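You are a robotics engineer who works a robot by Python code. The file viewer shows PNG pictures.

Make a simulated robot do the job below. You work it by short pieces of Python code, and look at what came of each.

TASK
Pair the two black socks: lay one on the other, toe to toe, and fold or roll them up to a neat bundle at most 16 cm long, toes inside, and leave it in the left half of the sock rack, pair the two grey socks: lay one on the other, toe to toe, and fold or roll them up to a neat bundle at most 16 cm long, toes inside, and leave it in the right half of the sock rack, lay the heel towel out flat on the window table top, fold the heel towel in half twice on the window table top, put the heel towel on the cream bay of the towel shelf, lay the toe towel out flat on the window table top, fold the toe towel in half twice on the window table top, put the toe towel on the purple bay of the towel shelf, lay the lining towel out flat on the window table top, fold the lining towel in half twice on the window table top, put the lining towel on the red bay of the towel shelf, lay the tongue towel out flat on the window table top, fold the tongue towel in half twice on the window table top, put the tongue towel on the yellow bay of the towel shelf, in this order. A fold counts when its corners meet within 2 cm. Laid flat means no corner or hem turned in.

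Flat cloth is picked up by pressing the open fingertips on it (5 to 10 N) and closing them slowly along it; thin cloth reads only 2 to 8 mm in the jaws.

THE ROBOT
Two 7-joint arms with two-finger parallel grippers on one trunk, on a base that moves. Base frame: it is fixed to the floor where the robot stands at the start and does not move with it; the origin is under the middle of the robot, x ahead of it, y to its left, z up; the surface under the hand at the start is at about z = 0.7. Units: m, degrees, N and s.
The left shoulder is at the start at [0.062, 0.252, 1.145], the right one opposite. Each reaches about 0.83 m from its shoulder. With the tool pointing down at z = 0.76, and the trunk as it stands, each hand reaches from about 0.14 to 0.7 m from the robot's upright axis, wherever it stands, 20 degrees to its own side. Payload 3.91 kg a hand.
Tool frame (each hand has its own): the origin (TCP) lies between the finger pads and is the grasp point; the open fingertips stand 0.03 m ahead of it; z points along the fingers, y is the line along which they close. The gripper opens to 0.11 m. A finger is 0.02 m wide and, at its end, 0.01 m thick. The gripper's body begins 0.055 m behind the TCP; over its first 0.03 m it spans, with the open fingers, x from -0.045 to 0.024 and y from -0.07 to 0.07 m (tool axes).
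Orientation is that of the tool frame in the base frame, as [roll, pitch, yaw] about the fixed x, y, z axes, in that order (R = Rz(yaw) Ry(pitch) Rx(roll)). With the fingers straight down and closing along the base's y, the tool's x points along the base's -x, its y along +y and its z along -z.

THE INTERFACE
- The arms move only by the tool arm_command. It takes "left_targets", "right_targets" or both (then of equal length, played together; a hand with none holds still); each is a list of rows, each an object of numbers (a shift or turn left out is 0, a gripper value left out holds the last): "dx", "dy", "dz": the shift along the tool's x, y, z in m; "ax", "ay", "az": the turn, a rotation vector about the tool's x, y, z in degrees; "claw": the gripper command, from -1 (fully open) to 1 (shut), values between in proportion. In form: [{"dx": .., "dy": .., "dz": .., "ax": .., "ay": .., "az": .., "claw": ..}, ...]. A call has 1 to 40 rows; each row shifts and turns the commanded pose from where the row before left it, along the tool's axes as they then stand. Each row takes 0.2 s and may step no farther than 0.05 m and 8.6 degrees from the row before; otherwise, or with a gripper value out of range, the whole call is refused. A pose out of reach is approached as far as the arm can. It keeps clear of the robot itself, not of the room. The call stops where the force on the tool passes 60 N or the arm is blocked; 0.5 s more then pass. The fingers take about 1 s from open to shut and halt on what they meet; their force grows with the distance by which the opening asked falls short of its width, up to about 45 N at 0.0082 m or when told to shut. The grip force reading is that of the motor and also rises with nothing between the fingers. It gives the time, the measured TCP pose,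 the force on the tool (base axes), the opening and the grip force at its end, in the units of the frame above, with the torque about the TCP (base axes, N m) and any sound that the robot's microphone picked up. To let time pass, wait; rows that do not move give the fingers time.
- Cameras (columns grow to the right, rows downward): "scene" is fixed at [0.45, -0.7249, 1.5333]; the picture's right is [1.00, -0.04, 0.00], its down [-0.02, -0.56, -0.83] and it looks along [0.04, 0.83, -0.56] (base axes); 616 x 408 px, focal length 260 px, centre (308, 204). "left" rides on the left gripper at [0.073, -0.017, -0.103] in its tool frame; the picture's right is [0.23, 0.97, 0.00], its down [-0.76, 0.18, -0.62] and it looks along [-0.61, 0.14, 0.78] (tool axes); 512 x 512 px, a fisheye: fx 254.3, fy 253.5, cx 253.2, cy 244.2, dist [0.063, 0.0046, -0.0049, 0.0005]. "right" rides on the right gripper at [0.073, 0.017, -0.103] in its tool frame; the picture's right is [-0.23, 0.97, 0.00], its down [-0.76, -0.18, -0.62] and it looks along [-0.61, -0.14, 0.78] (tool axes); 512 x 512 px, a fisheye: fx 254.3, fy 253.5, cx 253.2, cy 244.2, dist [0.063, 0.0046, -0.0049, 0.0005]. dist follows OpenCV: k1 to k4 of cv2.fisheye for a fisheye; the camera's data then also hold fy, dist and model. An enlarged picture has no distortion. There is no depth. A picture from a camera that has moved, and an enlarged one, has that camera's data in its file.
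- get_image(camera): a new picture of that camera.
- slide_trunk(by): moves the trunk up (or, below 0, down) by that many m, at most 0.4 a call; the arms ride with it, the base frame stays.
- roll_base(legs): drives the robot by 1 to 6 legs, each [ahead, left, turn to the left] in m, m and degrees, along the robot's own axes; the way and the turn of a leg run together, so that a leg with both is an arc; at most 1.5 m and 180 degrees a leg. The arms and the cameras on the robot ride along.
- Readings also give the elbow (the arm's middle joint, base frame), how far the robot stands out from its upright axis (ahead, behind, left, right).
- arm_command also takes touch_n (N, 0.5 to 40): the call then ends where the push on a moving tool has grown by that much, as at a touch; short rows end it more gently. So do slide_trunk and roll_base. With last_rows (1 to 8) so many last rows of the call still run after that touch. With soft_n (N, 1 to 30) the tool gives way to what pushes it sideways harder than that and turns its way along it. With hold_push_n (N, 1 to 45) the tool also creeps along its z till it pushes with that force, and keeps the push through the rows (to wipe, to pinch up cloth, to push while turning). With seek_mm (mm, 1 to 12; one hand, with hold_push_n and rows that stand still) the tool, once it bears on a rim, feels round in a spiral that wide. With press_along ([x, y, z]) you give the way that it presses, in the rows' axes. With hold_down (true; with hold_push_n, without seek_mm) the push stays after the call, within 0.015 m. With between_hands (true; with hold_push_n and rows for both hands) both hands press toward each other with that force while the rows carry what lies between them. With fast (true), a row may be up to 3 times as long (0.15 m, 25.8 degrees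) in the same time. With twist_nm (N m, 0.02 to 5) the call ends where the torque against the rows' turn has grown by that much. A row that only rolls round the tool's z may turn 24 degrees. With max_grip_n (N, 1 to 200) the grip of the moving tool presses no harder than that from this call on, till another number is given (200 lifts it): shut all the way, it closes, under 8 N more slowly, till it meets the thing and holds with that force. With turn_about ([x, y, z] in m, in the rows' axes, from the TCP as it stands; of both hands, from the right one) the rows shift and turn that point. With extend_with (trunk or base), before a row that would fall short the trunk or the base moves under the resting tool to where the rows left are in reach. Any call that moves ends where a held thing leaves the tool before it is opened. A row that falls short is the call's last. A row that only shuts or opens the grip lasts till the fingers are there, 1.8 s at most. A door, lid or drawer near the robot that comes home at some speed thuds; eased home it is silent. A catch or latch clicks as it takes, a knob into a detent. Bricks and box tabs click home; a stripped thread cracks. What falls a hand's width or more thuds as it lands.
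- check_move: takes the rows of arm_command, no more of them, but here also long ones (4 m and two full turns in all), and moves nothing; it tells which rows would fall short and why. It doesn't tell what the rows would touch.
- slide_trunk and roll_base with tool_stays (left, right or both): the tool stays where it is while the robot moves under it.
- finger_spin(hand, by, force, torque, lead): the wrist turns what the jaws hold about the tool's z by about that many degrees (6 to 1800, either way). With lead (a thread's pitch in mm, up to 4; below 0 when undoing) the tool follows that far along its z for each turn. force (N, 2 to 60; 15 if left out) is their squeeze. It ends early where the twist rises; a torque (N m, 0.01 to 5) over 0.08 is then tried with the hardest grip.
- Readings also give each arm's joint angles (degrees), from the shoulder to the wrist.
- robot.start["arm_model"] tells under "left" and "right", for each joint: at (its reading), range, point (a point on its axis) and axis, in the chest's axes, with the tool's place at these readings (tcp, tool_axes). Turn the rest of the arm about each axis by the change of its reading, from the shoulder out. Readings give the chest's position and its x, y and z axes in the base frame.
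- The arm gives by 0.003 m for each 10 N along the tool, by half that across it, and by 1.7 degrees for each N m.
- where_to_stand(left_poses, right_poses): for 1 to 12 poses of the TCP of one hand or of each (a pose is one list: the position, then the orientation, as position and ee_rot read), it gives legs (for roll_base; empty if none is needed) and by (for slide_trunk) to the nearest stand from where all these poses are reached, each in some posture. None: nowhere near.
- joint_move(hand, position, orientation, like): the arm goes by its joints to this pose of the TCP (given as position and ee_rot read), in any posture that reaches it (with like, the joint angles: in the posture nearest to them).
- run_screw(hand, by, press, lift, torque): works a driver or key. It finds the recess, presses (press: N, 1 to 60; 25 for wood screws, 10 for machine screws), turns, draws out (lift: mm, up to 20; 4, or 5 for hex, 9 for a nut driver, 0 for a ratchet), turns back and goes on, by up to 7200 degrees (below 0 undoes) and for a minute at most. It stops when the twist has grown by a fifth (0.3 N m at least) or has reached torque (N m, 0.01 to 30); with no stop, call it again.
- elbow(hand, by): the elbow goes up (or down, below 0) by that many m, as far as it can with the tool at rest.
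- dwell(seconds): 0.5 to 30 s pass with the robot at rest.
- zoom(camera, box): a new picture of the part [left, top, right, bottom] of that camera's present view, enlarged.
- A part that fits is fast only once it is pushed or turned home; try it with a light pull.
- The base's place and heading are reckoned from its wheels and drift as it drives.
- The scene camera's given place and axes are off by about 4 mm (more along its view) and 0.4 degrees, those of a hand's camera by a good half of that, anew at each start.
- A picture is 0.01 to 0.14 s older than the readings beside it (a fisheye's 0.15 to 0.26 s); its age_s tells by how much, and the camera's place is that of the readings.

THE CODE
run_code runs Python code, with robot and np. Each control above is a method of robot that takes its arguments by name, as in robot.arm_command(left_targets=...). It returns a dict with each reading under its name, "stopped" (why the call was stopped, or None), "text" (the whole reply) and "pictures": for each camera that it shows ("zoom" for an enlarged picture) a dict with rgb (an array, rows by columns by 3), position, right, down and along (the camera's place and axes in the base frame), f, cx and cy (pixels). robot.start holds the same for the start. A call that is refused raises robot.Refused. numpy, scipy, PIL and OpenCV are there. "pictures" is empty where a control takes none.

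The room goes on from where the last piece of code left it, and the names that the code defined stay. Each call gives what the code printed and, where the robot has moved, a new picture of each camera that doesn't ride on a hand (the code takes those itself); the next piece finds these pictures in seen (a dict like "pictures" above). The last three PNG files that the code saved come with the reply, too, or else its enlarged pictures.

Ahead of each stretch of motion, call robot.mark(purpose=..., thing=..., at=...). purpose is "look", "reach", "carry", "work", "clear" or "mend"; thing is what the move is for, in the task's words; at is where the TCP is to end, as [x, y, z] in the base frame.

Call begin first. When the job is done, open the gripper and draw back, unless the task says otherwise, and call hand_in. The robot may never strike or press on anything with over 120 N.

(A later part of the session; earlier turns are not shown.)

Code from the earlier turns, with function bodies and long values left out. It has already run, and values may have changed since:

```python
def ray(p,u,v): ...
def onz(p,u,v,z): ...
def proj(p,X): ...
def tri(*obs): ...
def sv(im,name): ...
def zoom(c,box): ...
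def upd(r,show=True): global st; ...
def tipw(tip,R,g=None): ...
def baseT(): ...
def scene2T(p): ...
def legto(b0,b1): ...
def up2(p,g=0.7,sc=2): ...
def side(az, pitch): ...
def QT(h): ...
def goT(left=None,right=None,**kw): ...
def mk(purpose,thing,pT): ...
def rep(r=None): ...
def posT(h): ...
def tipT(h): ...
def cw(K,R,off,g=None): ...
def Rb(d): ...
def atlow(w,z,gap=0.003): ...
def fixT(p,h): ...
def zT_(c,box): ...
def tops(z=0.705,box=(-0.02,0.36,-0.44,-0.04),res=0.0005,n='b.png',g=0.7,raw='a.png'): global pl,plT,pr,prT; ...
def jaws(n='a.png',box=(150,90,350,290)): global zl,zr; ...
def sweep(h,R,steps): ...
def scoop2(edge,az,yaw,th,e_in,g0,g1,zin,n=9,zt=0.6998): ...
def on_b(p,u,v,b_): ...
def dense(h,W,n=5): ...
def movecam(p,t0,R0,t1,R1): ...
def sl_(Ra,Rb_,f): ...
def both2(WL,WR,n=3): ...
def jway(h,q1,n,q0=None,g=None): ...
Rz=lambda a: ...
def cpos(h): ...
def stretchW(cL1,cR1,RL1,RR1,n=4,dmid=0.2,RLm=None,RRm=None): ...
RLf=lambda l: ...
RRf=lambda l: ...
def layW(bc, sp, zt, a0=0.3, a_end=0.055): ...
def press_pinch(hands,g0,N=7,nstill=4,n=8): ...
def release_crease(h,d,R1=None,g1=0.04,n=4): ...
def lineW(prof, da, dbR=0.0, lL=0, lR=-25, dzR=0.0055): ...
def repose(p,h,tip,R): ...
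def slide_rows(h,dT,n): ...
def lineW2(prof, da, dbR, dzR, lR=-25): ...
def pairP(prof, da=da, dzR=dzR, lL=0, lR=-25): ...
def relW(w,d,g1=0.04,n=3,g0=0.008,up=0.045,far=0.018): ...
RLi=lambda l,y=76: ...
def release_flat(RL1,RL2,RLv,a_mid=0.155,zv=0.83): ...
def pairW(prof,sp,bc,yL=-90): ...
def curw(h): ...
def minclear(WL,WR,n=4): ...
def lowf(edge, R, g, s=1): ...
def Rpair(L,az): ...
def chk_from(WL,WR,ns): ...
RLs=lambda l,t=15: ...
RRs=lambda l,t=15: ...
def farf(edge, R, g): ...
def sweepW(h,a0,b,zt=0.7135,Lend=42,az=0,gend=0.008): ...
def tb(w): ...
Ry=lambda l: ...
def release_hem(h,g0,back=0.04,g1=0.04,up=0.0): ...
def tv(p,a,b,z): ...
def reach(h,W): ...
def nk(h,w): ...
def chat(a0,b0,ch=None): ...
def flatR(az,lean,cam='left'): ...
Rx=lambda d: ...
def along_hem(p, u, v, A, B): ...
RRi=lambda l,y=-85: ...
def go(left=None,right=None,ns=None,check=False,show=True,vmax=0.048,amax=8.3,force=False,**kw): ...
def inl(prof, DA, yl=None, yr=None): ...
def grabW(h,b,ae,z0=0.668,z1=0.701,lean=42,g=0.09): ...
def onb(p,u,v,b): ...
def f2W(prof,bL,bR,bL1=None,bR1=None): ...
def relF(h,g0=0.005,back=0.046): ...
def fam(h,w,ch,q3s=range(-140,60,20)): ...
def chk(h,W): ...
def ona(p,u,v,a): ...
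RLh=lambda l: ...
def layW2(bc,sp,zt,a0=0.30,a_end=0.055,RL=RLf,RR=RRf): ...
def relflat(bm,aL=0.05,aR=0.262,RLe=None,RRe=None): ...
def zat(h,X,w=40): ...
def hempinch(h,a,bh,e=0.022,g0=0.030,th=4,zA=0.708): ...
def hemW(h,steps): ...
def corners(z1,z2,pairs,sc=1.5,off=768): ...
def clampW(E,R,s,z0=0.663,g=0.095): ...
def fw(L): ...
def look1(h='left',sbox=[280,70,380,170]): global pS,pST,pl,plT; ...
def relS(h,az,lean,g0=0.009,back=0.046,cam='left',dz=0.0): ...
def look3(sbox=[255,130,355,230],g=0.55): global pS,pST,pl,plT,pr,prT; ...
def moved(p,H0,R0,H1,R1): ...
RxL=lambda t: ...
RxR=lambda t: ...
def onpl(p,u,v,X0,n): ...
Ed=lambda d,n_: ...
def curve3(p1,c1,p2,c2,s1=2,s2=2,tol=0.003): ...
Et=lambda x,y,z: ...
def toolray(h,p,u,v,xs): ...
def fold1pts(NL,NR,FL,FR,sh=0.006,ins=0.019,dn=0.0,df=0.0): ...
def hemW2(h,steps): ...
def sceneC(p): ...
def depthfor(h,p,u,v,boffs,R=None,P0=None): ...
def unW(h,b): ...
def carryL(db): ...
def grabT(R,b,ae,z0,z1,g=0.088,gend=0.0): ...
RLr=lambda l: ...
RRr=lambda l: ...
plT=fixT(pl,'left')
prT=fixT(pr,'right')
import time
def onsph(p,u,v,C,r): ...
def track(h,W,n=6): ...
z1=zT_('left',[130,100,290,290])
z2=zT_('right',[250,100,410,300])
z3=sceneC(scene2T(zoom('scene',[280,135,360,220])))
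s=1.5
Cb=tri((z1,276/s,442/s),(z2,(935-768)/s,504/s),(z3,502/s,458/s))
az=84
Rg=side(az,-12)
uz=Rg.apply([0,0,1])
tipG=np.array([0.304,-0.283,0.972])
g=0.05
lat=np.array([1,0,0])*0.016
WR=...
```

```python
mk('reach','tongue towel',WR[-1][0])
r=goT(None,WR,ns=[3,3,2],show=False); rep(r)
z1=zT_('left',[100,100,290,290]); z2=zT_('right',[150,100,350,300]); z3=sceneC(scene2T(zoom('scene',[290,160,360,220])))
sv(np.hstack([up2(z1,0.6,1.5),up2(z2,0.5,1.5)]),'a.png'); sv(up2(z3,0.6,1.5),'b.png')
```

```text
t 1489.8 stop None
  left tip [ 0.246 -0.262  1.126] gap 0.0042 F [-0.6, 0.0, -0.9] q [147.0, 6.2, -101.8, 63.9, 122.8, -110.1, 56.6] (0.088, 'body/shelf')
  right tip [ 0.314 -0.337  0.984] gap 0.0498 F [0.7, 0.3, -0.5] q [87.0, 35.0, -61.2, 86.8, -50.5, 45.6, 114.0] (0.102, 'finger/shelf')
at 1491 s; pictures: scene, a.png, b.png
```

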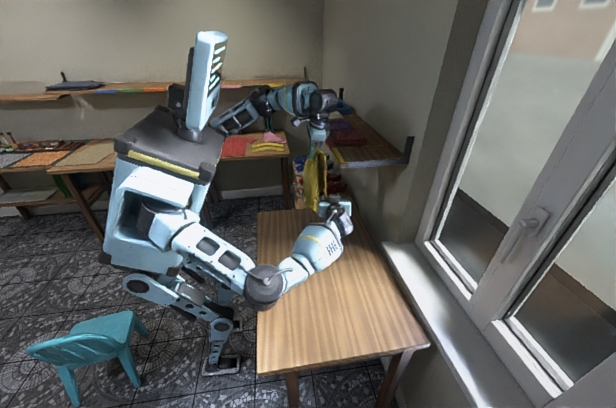

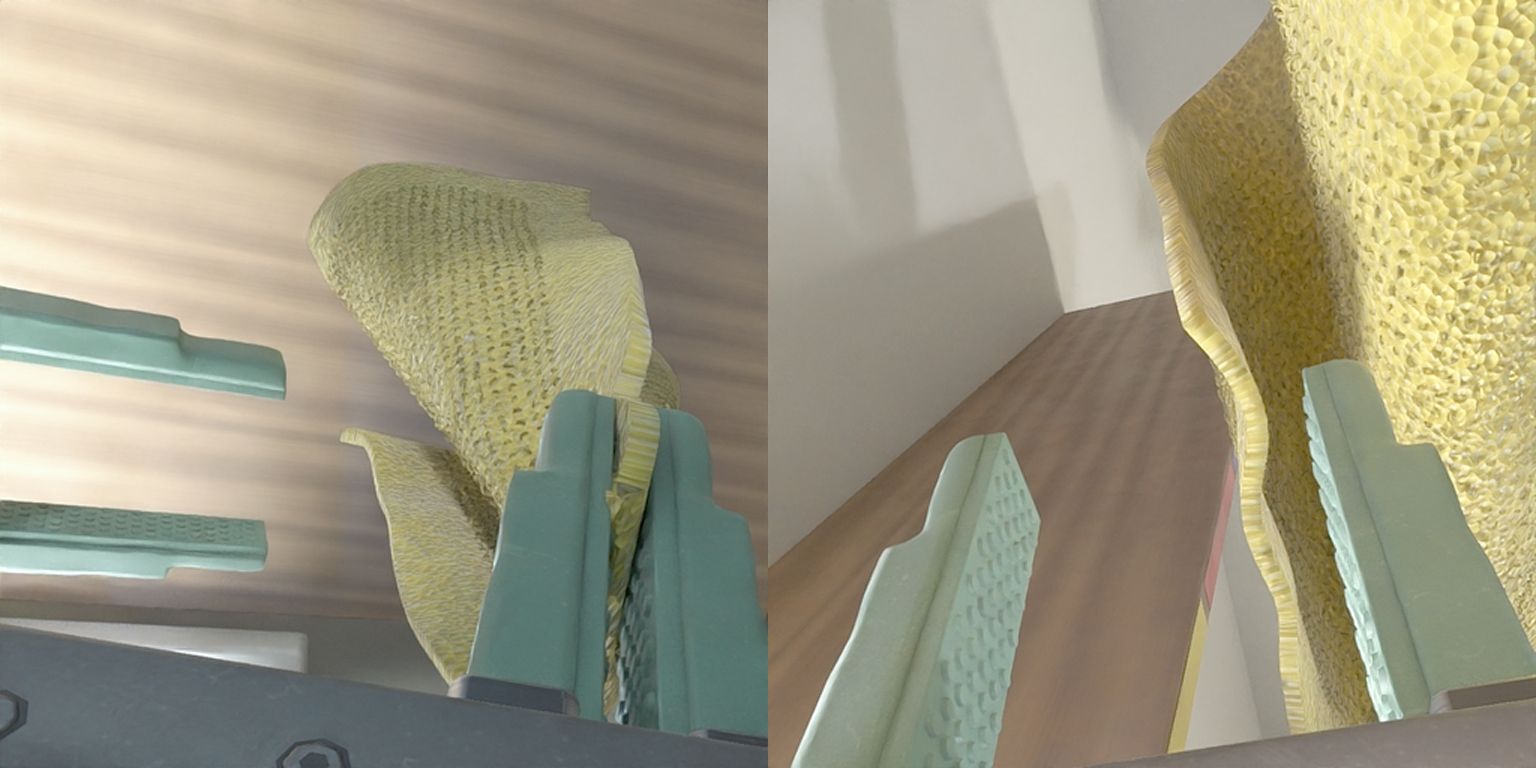

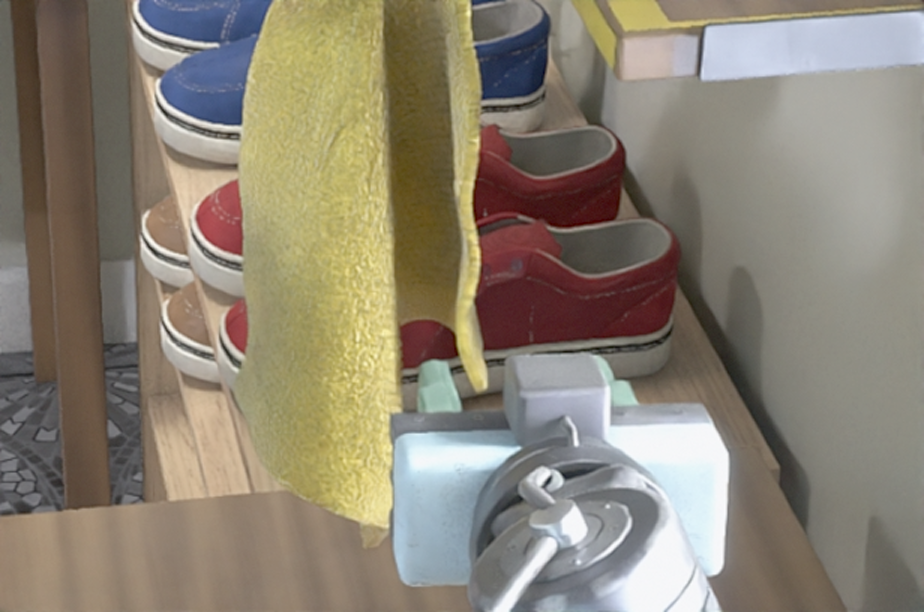

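```python
Cb=tri((z1,343/s,436/s),(z2,(1188-768)/s,324/s),(z3,481/s,389/s)); print(Cb)
C_=tri((z1,343/s,436/s),(z2,(1188-768)/s,324/s))[0]; print(C_)
tipG=np.array([0.3065,C_[1]+0.030,C_[2]+0.005]); print(tipG)
ex=np.array([1,0,0.])
WR=[tipw(tipG+0.016*ex-0.02*uz,Rg,0.05),tipw(tipG+0.016*ex,Rg,0.05),tipw(tipG+0.008*ex,Rg,0.034),tipw(tipG+0.002*ex,Rg,0.02),tipw(tipG,Rg,0.008),tipw(tipG,Rg,0.0)]
goT(None,WR,ns=[2,2,1,1,1,2],check=True)
if abs(C_[1]+0.314)<0.008 and abs(C_[2]-0.968)<0.01:
    mk('reach','tongue towel',WR[-1][0])
    r=goT(None,WR,ns=[2,2,1,1,1,2],show=False); rep(r); jaws('a.png')
    z3=sceneC(scene2T(zoom('scene',[290,160,360,220]))); sv(up2(z3,0.6,1.5),'b.png')
```

```text
(array([ 0.307 , -0.3174,  0.9687]), [0.0012, 0.0024, 0.0025])
[ 0.3062 -0.3184  0.9673]
[ 0.3065 -0.2884  0.9723]
[2, 2, 1, 1, 1, 2] every row is in reach
t 1493.3 stop None
  left tip [ 0.246 -0.262  1.126] gap 0.0042 F [-0.4, 0.2, 0.3] q [147.0, 6.2, -101.7, 64.0, 122.8, -110.1, 56.6] (0.089, 'body/shelf')
  right tip [ 0.306 -0.288  0.972] gap 0.0029 F [0.2, 0.6, -0.2] q [87.9, 30.3, -65.2, 87.4, -54.4, 39.7, 116.8] (0.07, 'body/shelf')
at 1493 s; pictures: scene, a.png, b.png
```

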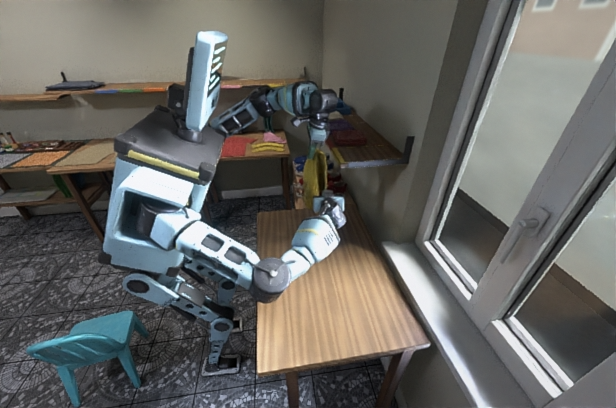

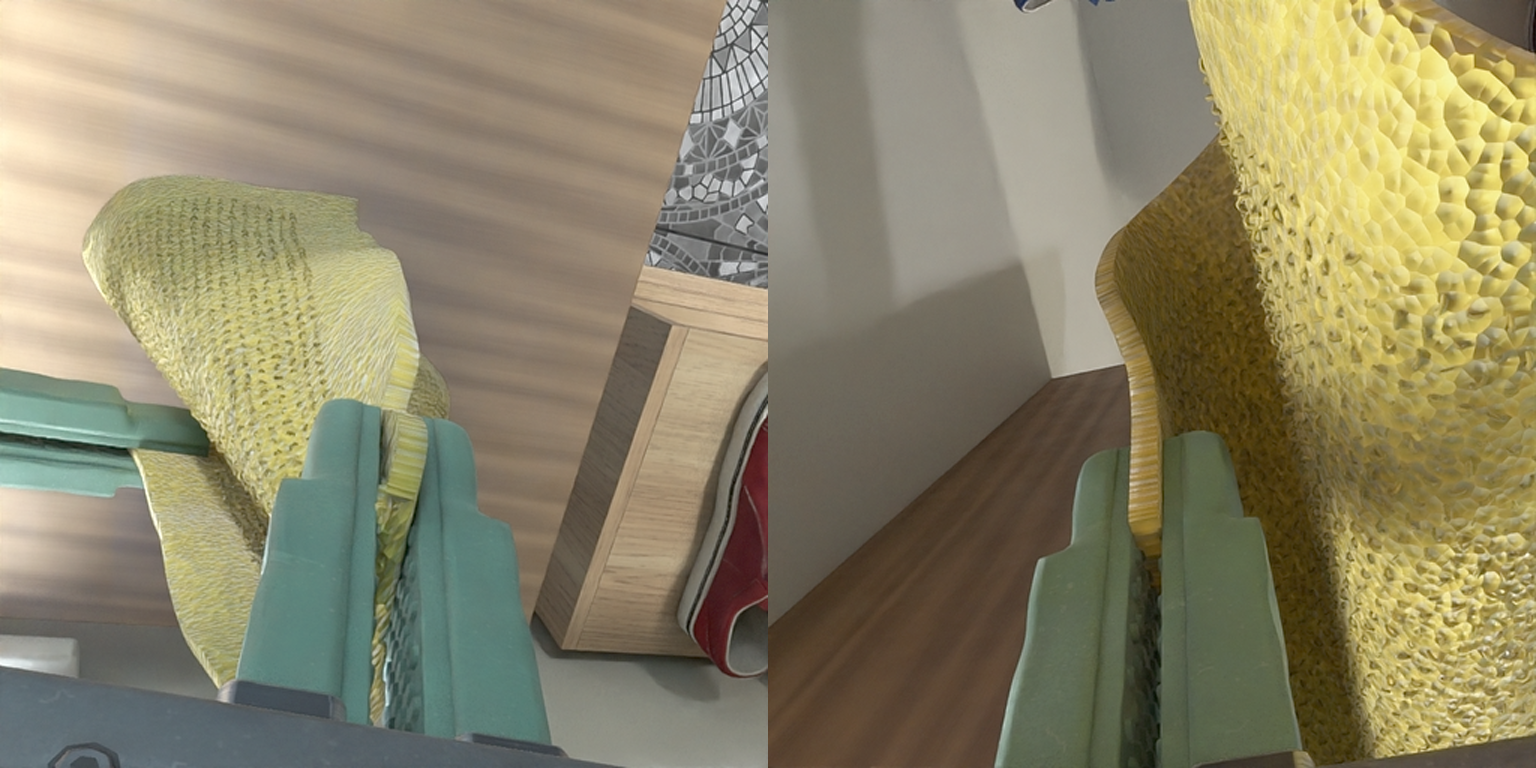

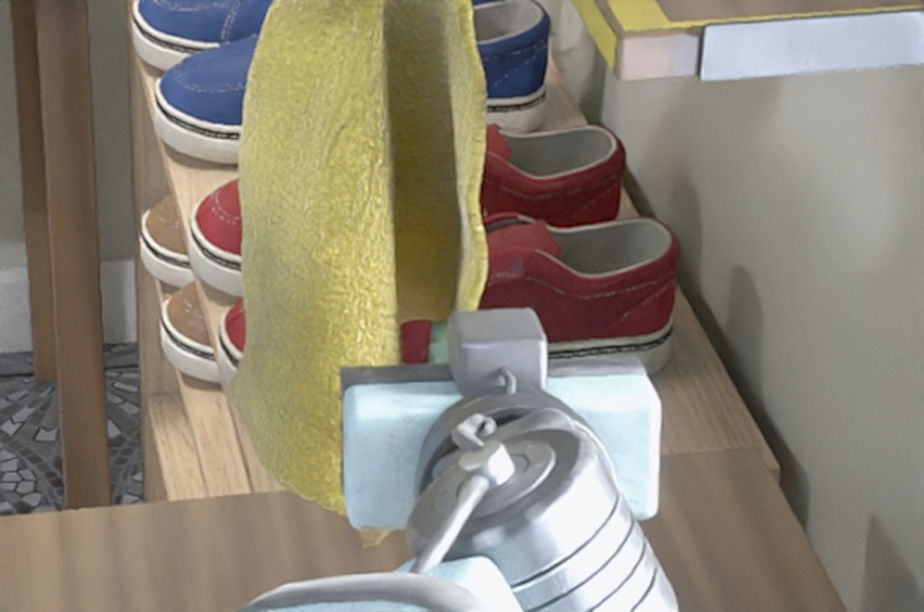

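```python
RLy=lambda l: RLs(l,8); RRy=lambda l: RRs(l,10)
offL=np.array([0,0,-0.002]); offR=np.array([0,0,0.010])
HL0=posT('left')+QT('left').apply(offL); HR0=posT('right')+QT('right').apply(offR); print(HL0,HR0,np.linalg.norm(HL0-HR0))
L0,R0=QT('left'),QT('right')
HLs=[(0.25,-0.255,1.115),(0.262,-0.245,1.055),(0.275,-0.243,1.0)];HRs=[(0.297,-0.372,0.978),(0.286,-0.42,0.988),(0.275,-0.435,1.0)]
WL=[cw(H,sl_(L0,RLy(45),f),offL) for H,f in zip(HLs,(0.35,0.7,1))];WR=[cw(H,sl_(R0,RRy(45),f),offR) for H,f in zip(HRs,(0.35,0.7,1))]
print([round(float(np.linalg.norm(np.array(a)-b)),3) for a,b in zip(HLs,HRs)])
print(track('left',WL),track('right',WR)); minclear(WL,WR); goT(WL,WR,ns=[4,4,4],check=True)
```

```text
[ 0.25162091 -0.26756707  1.15683789] [ 0.30415539 -0.30699324  0.97588701] 0.19250328319112484
[0.186, 0.189, 0.192]
(array([ 140.8,   28.4, -115.8,  120. ,   51.8,  -63.8,   13.7]), 0, (0.058, 'body/shelf')) (array([ 115.5,   41.6,  -86.4,  124.2, -132.9,   76.2,  172. ]), 0, (0.072, 'body/shelf'))
armarm (0.101, 'body', 'body', 6) L (0.058, 'body/shelf', 8) R (0.072, 'body/shelf', 0) err 0
[5, 5, 4] every row is in reach
at 1493 s; pictures: scene
```

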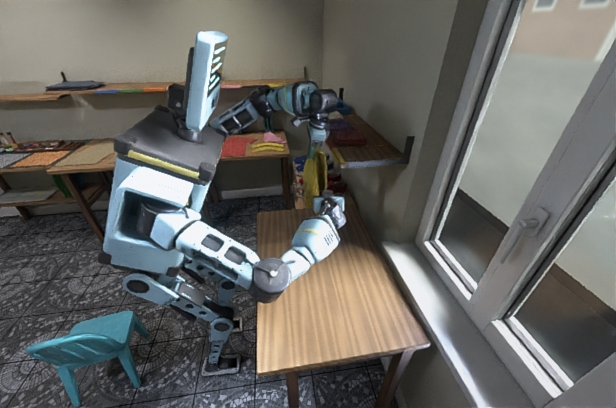

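```python
HLs=[(0.245,-0.26,1.14),(0.25,-0.25,1.10),(0.262,-0.244,1.048),(0.275,-0.243,1.0)];HRs=[(0.288,-0.345,0.975),(0.282,-0.39,0.978),(0.278,-0.425,0.988),(0.275,-0.435,1.0)]
print([round(float(np.linalg.norm(np.array(a)-b)),3) for a,b in zip(HLs,HRs)])
Rm=side(28,-14)
RsR=[sl_(side(52,-12),RRy(45),0.05),sl_(Rm,RRy(45),0.2),sl_(Rm,RRy(45),0.62),RRy(45)]
WL=[cw(H,sl_(L0,RLy(45),f),offL) for H,f in zip(HLs,(0.25,0.52,0.78,1))];WR=[cw(H,R_,offR) for H,R_ in zip(HRs,RsR)]
for k in range(1,5): print(track('right',WR[:k]))
print(track('left',WL)); minclear(WL,WR); goT(WL,WR,ns=[4,4,4,4],check=True)
```

```text
[0.191, 0.188, 0.191, 0.192]
(array([ 132.9,   34.6, -129. ,  115.6,  -34.3,  -28.5,  130.5]), 0, (0.077, 'body/shelf'))
(array([ 147.4,   25.5, -141.7,  126.2,   -4.9,  -51.9,  117.8]), 0, (0.077, 'body/shelf'))
(array([ 160.1,   24.2, -147. ,  126.4,   16.1,  -36.5,   79.8]), 0, (0.077, 'body/shelf'))
(array([ 167. ,   17.1, -147. ,  124.2,   45.6,  -34.6,   36.7]), 0, (0.077, 'body/shelf'))
(array([ 140.4,   28.5, -115.4,  120. ,   51.8,  -64.2,   13.4]), 0, (0.063, 'body/shelf'))
armarm (0.087, 'body', 'body', 9) L (0.064, 'body/shelf', 11) R (0.081, 'body/shelf', 0) err 0
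[4, 4, 4, 4] every row is in reach
at 1493 s; pictures: scene
```

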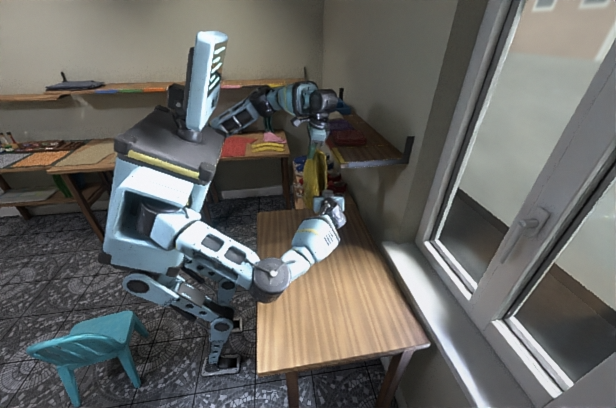

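```python
WL2,WR2=layW2(-0.339,0.195,0.944,a0=0.305,a_end=0.052,RL=RLy,RR=RRy)
goT(WL+WL2,WR+WR2,ns=[4,4,4,4,2,2,2,3,4,3,2],check=True)
mk('work','tongue towel',WR[-1][0])
r=goT(WL,WR,ns=[4,4,4,4],show=False); rep(r)
time.sleep(1.5); look3(sbox=[270,140,370,250],g=0.6)
```

```text
[4, 4, 4, 4, 2, 2, 2, 3, 4, 3, 2] every row is in reach
t 1497.7 stop None
  left tip [ 0.298 -0.248  0.978] gap 0.0042 F [-0.2, 0.2, -1.1] q [141.5, 28.2, -116.6, 120.1, 51.9, -63.2, 14.3] (0.064, 'body/shelf')
  right tip [ 0.29  -0.432  0.985] gap 0.0028 F [-0.6, 0.2, -0.4] q [160.1, 25.3, -138.0, 124.3, 49.7, -43.6, 25.2] (0.109, 'body/shelf')
at 1499 s; pictures: scene, a.png, b.png
```

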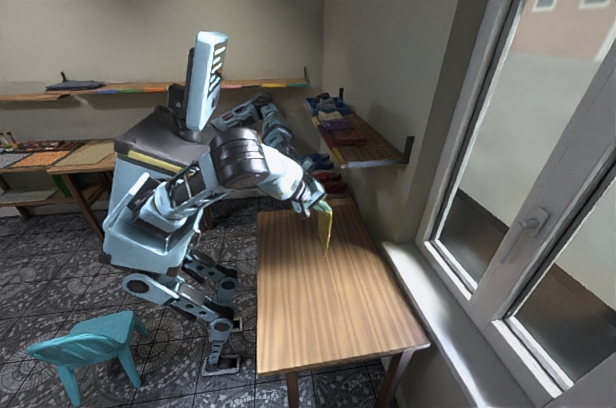

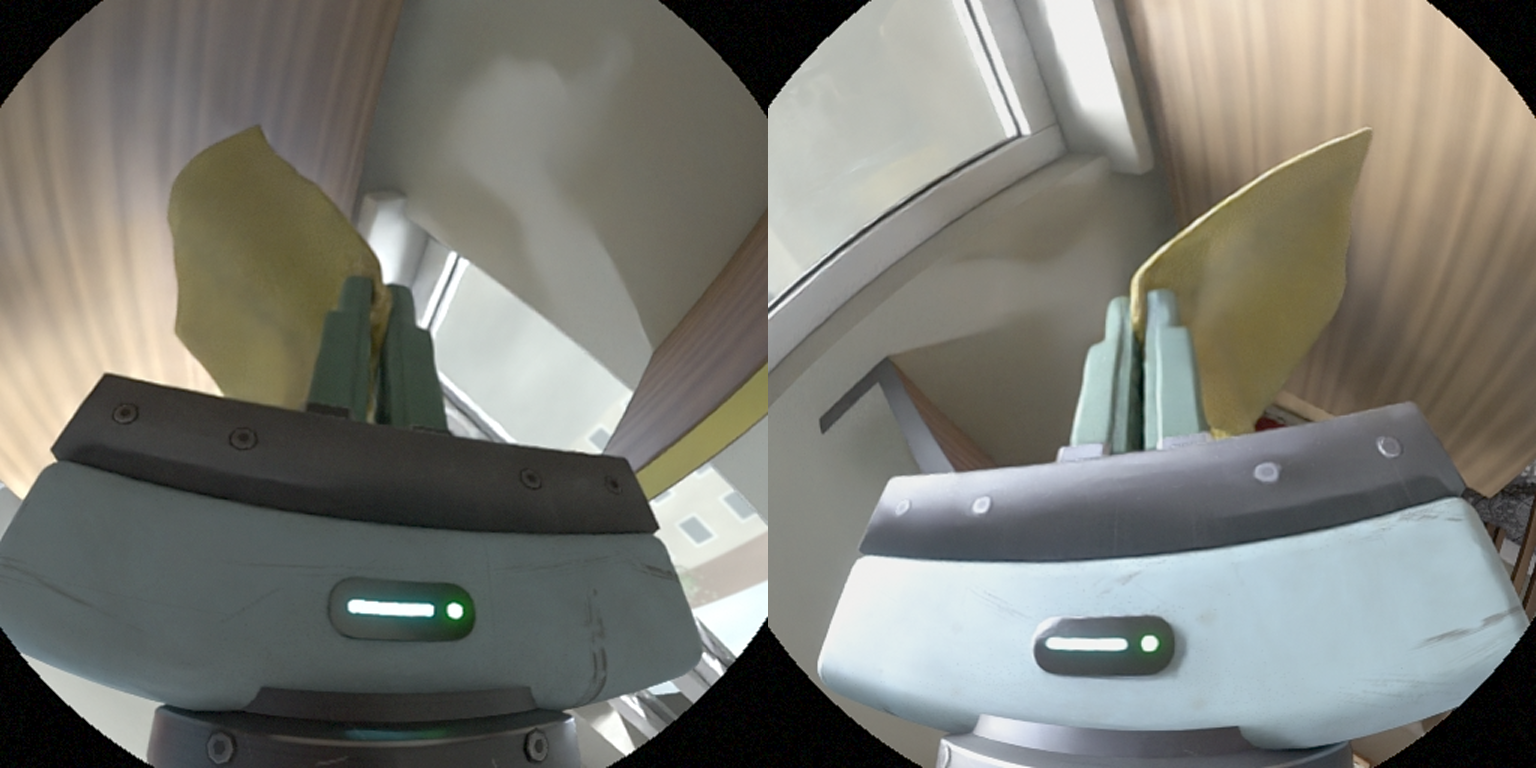

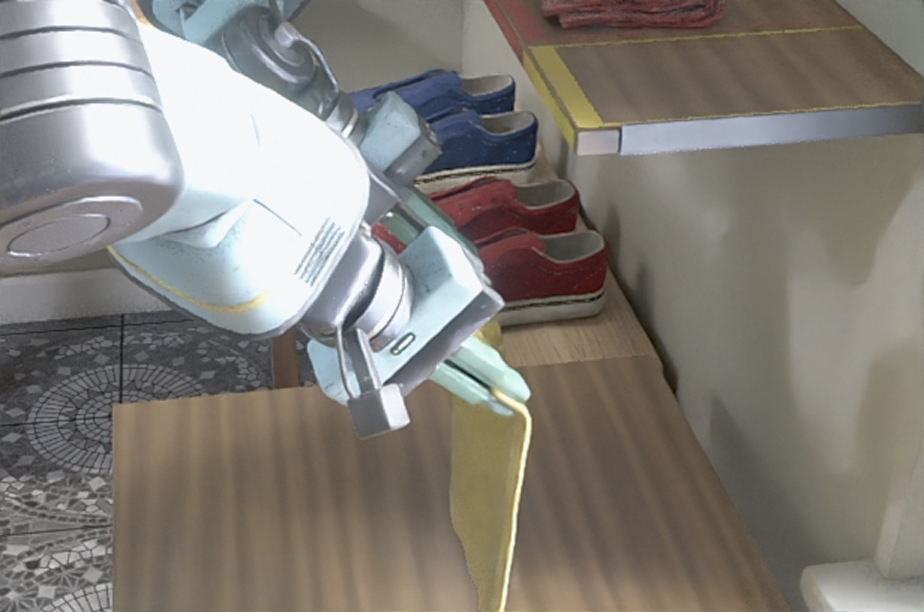

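```python
leg=legto(baseT(),[-0.265,-0.129,-1.0]); print(leg)
mk('carry','tongue towel',posT('left')+np.array([0,0.184,0]))
r=upd(robot.roll_base(legs=[leg]),False); rep(r); print(baseT())
time.sleep(2.3)
z1=zT_('left',[90,60,290,280]); z2=zT_('right',[230,60,430,290]); z3=sceneC(scene2T(zoom('scene',[280,160,360,240])))
sv(np.hstack([up2(z1,0.5,1.5),up2(z2,0.5,1.5)]),'a.png'); sv(up2(z3,0.6,1.5),'b.png')
```

```text
[-0.001995481960779183, 0.18456740642258626, 8.881784197001252e-16]
t 1501.5 stop None
  left tip [ 0.298 -0.063  0.977] gap 0.0042 F [0.6, 0.2, 0.2] q [141.5, 28.2, -116.6, 120.1, 51.9, -63.2, 14.3] (0.065, 'body/shelf')
  right tip [ 0.291 -0.249  0.986] gap 0.0028 F [0.5, 0.2, -0.5] q [160.1, 25.6, -138.1, 124.4, 49.4, -43.2, 25.0] (0.072, 'body/shelf')
[np.float64(-0.26247219056044196), np.float64(-0.13468055251083014), np.float64(-0.40000000000000124)]
at 1504 s; pictures: scene, a.png, b.png
```

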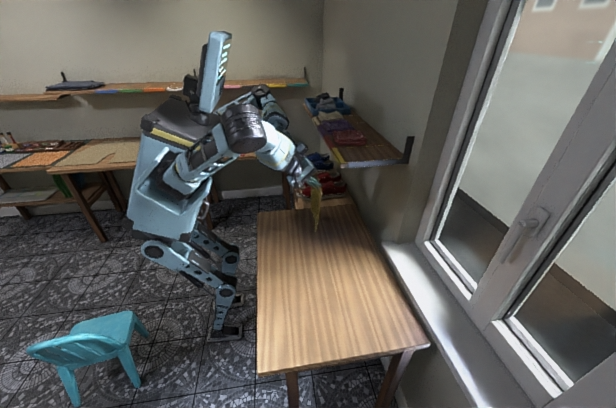

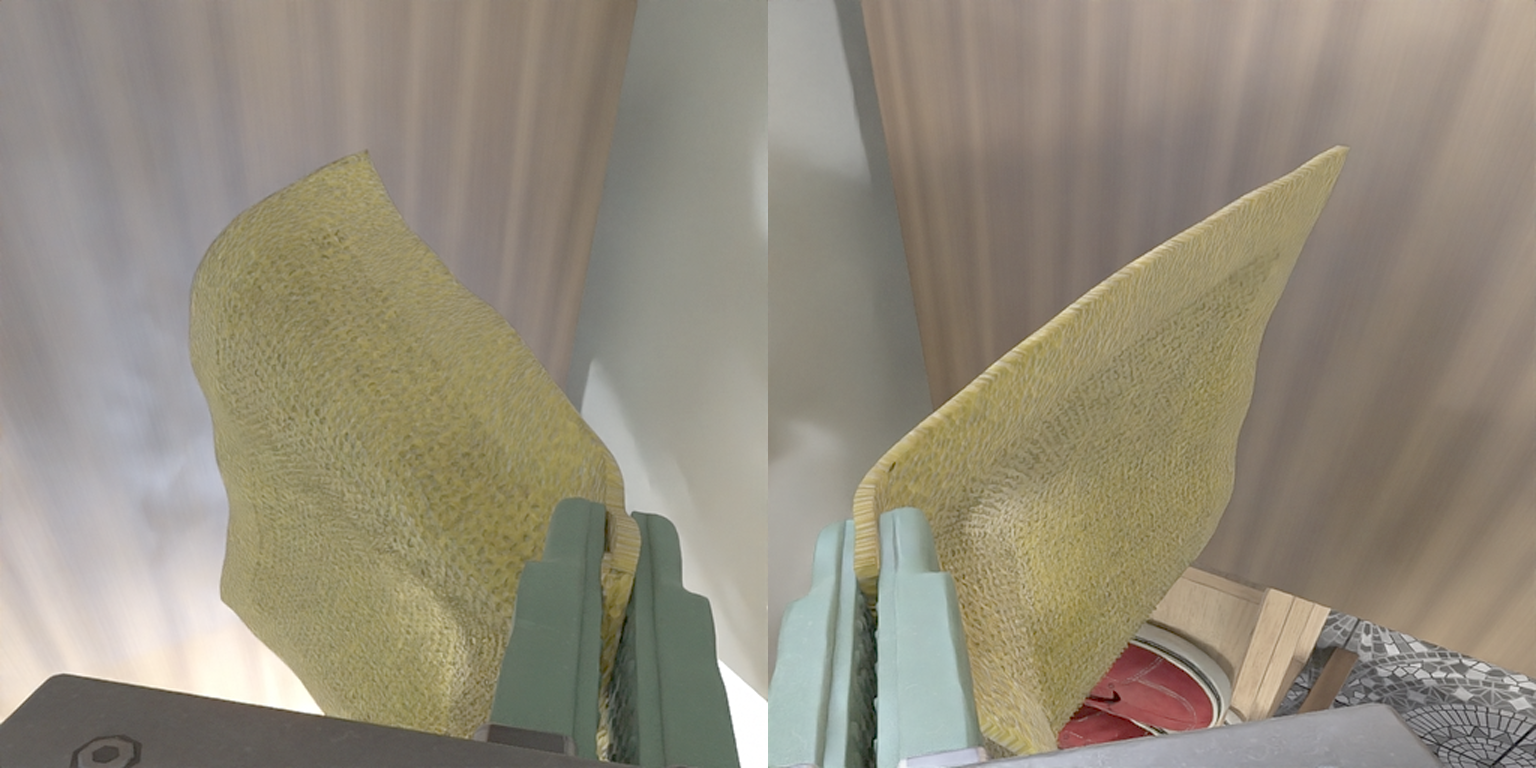

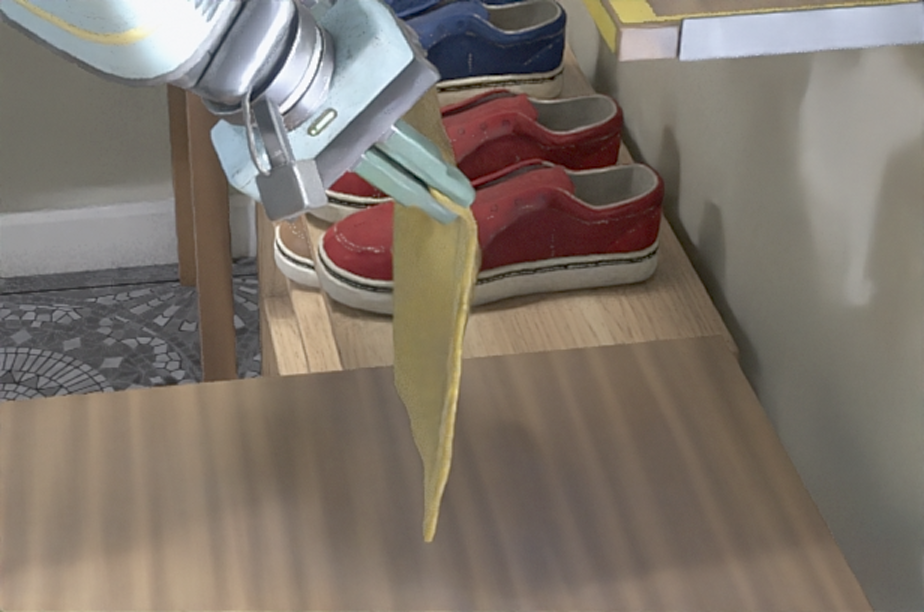

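```python
print('Cc',tri((z1,221/s,597/s),(z2,(1344-768)/s,148/s),(z3,428/s,540/s)))
for zz in(0.76,0.77,0.78): print('Cd',onz(z1,367/s,152/s,zz).round(3))
print('bend',tri((z1,190/s,310/s),(z2,(1230-768)/s,490/s)))
print(tipT('left'),tipT('right'))
# corner of right grip
print('Rcorner',tri((z2,(862-768)/s,572/s),(z3,432/s,192/s)))
```

```text
Cc (array([ 0.2755, -0.2551,  0.7525]), [0.0016, 0.001, 0.0024])
Cd [ 0.361 -0.05   0.76 ]
Cd [ 0.355 -0.047  0.77 ]
Cd [ 0.35  -0.045  0.78 ]
bend (array([ 0.2862, -0.106 ,  0.7554]), [0.0013, 0.0013])
[ 0.29786051 -0.06315723  0.97730619] [ 0.29098595 -0.24919275  0.98557105]
Rcorner (array([ 0.2744, -0.262 ,  1.0018]), [0.0008, 0.0008])
at 1504 s; pictures: none, as the robot has not moved
```

```python
bc=-0.153; zt=0.945
def layY(sp,a_end=0.052):
    prof=[(0.296,zt+0.012,48),(0.279,zt-0.005,46),(0.243,zt-0.020,43),(0.192,zt-0.064,37),(a_end+0.068,0.803,28),(a_end+0.019,0.748,22),(a_end,0.73,20)]
    oL=np.array([0,0,0.002])
    WL=[cw((a,bc+sp/2,z),RLy(l),offL) for a,z,l in prof];WR=[cw((a,bc-sp/2,z),RRy(l),offR) for a,z,l in prof]
    WL[-1]=atlow(WL[-1],0.705);WR[-1]=atlow(WR[-1],0.705);return WL,WR
WL,WR=layY(0.21); minclear(WL,WR); goT(WL,WR,ns=[2,2,2,3,4,3,2],check=True)
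print([ (w[0]+0.03*w[1].apply([0,0,1])).round(3) for w in (WL[-1],WR[-1])])
mk('carry','tongue towel',WL[-1][0])
r=goT(WL[:1],WR[:1],ns=[3],show=False); rep(r); look3(sbox=[280,160,360,240],g=0.55)
```

```text
armarm (0.128, 'body', 'body', 0) L (0.03, 'finger/top', 27) R (0.03, 'finger/top', 27) err 0
[2, 2, 2, 3, 4, 3, 2] every row is in reach
[array([ 0.063, -0.052,  0.71 ]), array([ 0.059, -0.255,  0.711])]
t 1505.3 stop None
  left tip [ 0.32  -0.052  0.937] gap 0.0042 F [-1.3, 0.0, 0.3] q [135.6, 28.4, -119.9, 117.4, 40.6, -61.2, 17.2] (0.066, 'body/shelf')
  right tip [ 0.311 -0.252  0.944] gap 0.0028 F [-0.3, -0.1, 0.3] q [144.6, 31.3, -130.0, 121.6, 38.3, -51.9, 21.6] (0.07, 'body/shelf')
at 1506 s; pictures: scene, a.png, b.png
```

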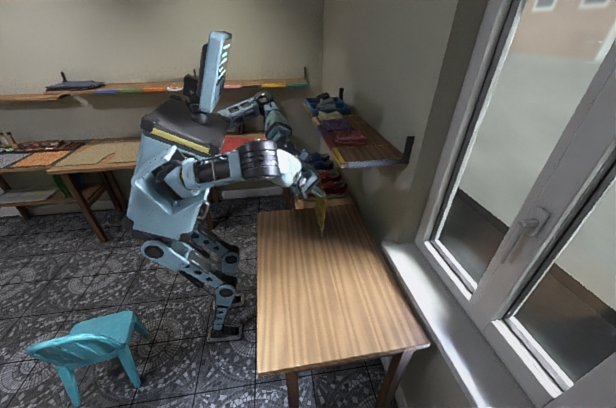

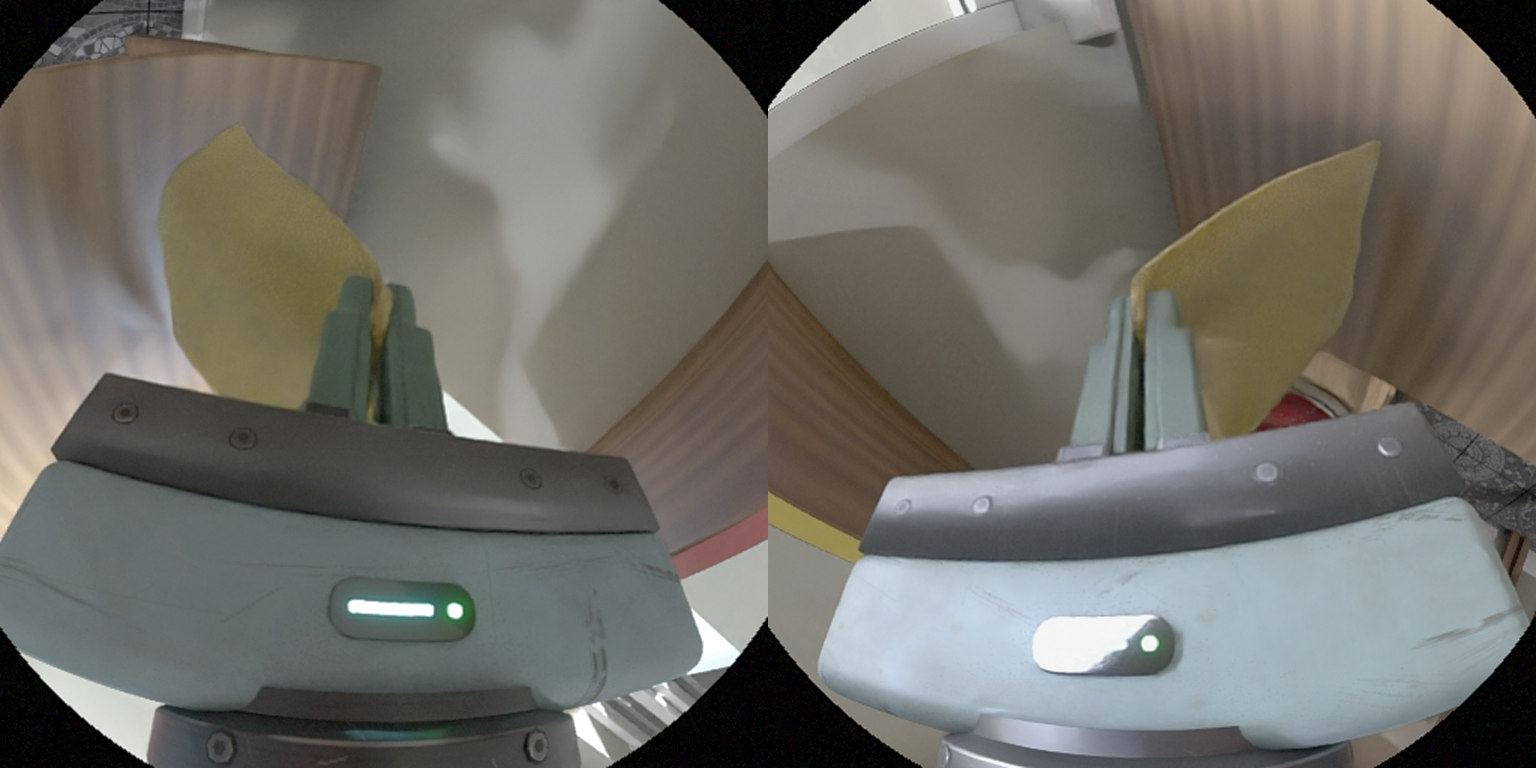

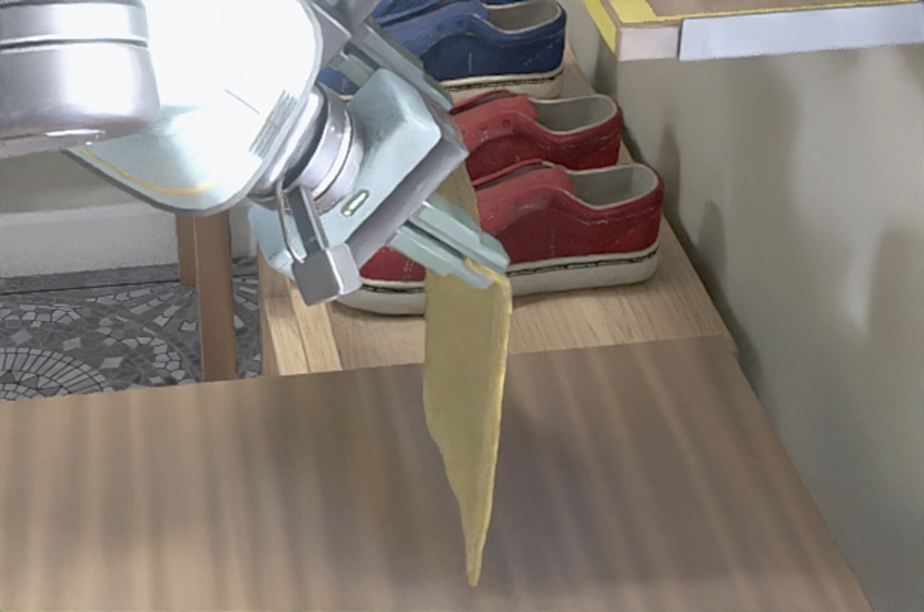

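```python
WL,WR=layY(0.215)
for i,d in zip((4,5,6),(0.002,0.004,0.006)): WL[i]=(WL[i][0]+[d,0,0],)+tuple(WL[i][1:])
mk('carry','tongue towel',WL[-1][0])
r=goT(WL[1:],WR[1:],ns=[2,2,3,4,3,2],show=False); rep(r); look3(sbox=[240,180,360,280],g=0.6); jaws('c.png')
```

```text
t 1510.3 stop None
  left tip [ 0.068 -0.05   0.708] gap 0.0041 F [-0.4, 0.4, 0.5] q [105.2, 24.7, -127.6, 131.2, 29.0, -72.0, 35.0] (0.029, 'finger/top')
  right tip [ 0.058 -0.259  0.713] gap 0.0028 F [-0.1, 0.2, -0.6] q [101.1, 37.5, -125.7, 136.2, 22.1, -69.7, 26.5] (0.032, 'finger/top')
at 1510 s; pictures: scene, a.png, b.png, c.png
```

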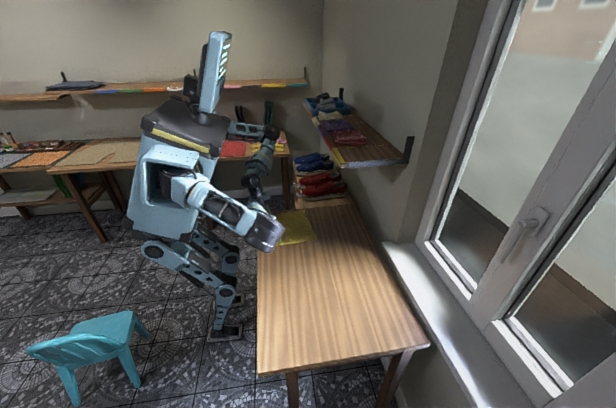

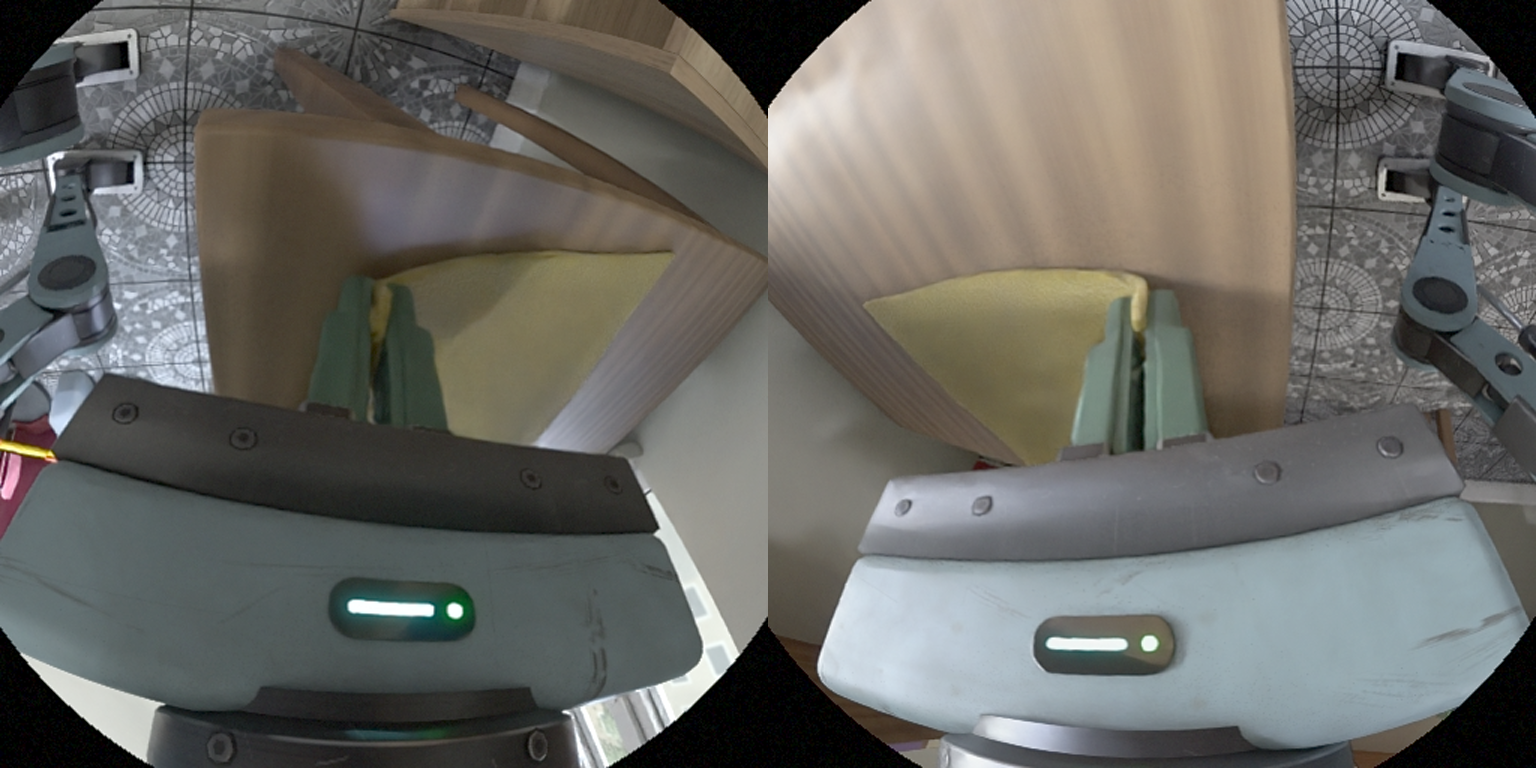

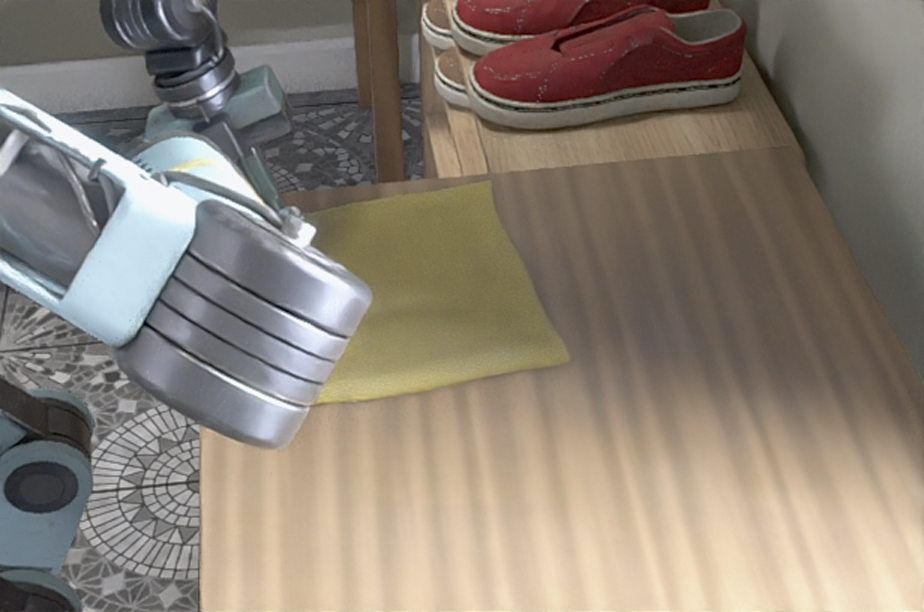

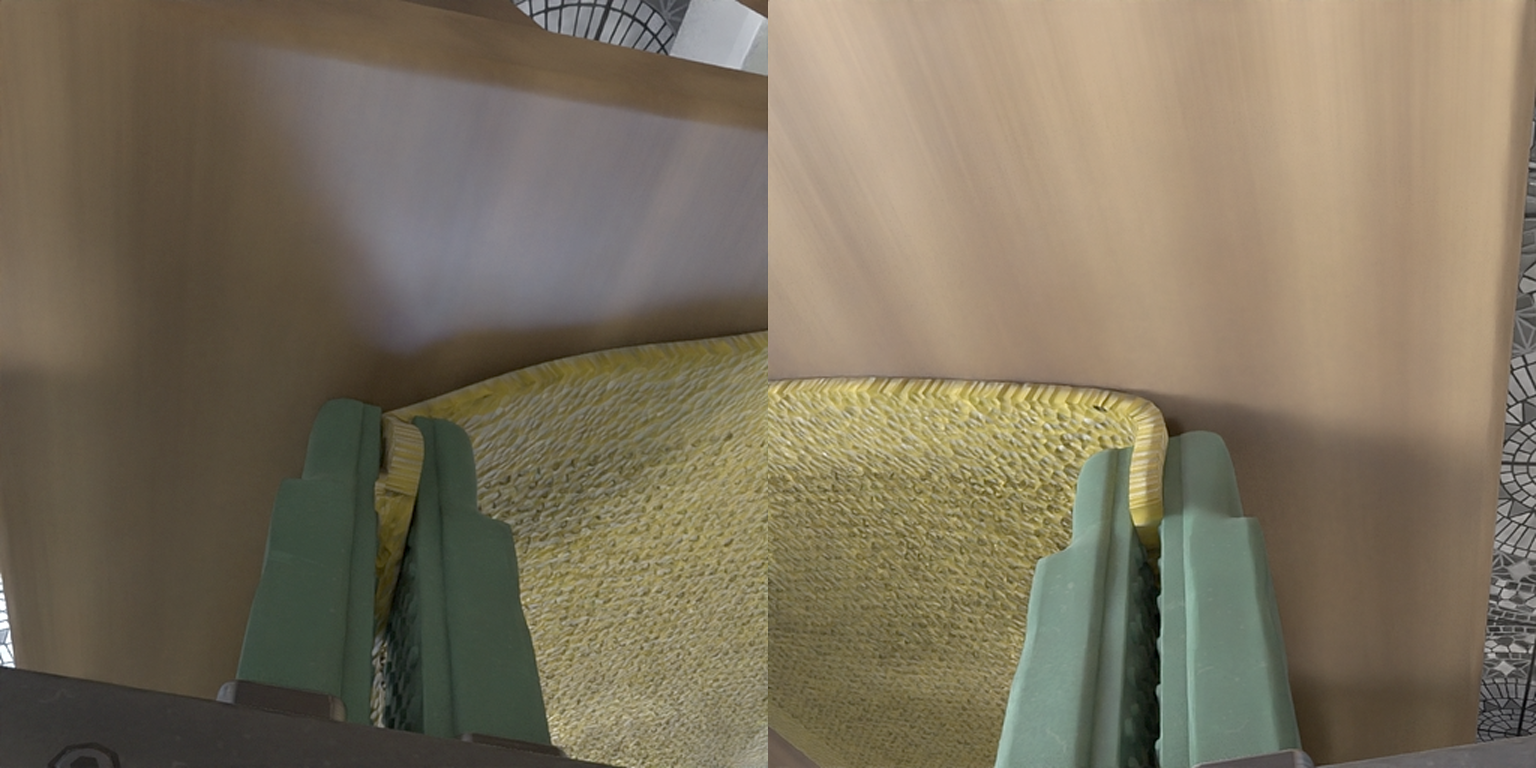

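```python
print('FL',onz(plT,673/1.5,253/1.5,0.704).round(3),'FR',onz(prT,(864-768)/1.5,303/1.5,0.704).round(3))
WLr,WRr=relflat(-0.148,aL=0.055,aR=0.268,RLe=RLy,RRe=RRy)
minclear(WLr,WRr); goT(WLr,WRr,ns=[1,1,1,1,2,4,4,4],check=True)
mk('clear','tongue towel',WLr[4][0])
r=goT(WLr[:2],WRr[:2],ns=[1,1],show=False); rep(r); jaws('a.png')
```

```text
FL [ 0.26  -0.011  0.704] FR [ 0.286 -0.258  0.704]
armarm (0.057, 'fore', 'fore', 31) L (0.028, 'finger/top', 0) R (0.033, 'finger/top', 0) err 0
[1, 1, 1, 1, 2, 4, 4, 4] every row is in reach
t 1511.1 stop None
  left tip [ 0.053 -0.048  0.717] gap 0.0243 F [-0.2, 0.2, 0.5] q [105.4, 25.3, -127.1, 133.9, 30.1, -73.2, 35.5] (0.038, 'finger/top')
  right tip [ 0.043 -0.26   0.718] gap 0.0249 F [-0.2, 0.2, 0.9] q [101.3, 37.9, -125.5, 138.3, 24.5, -70.9, 26.5] (0.039, 'finger/top')
at 1511 s; pictures: scene, a.png
```

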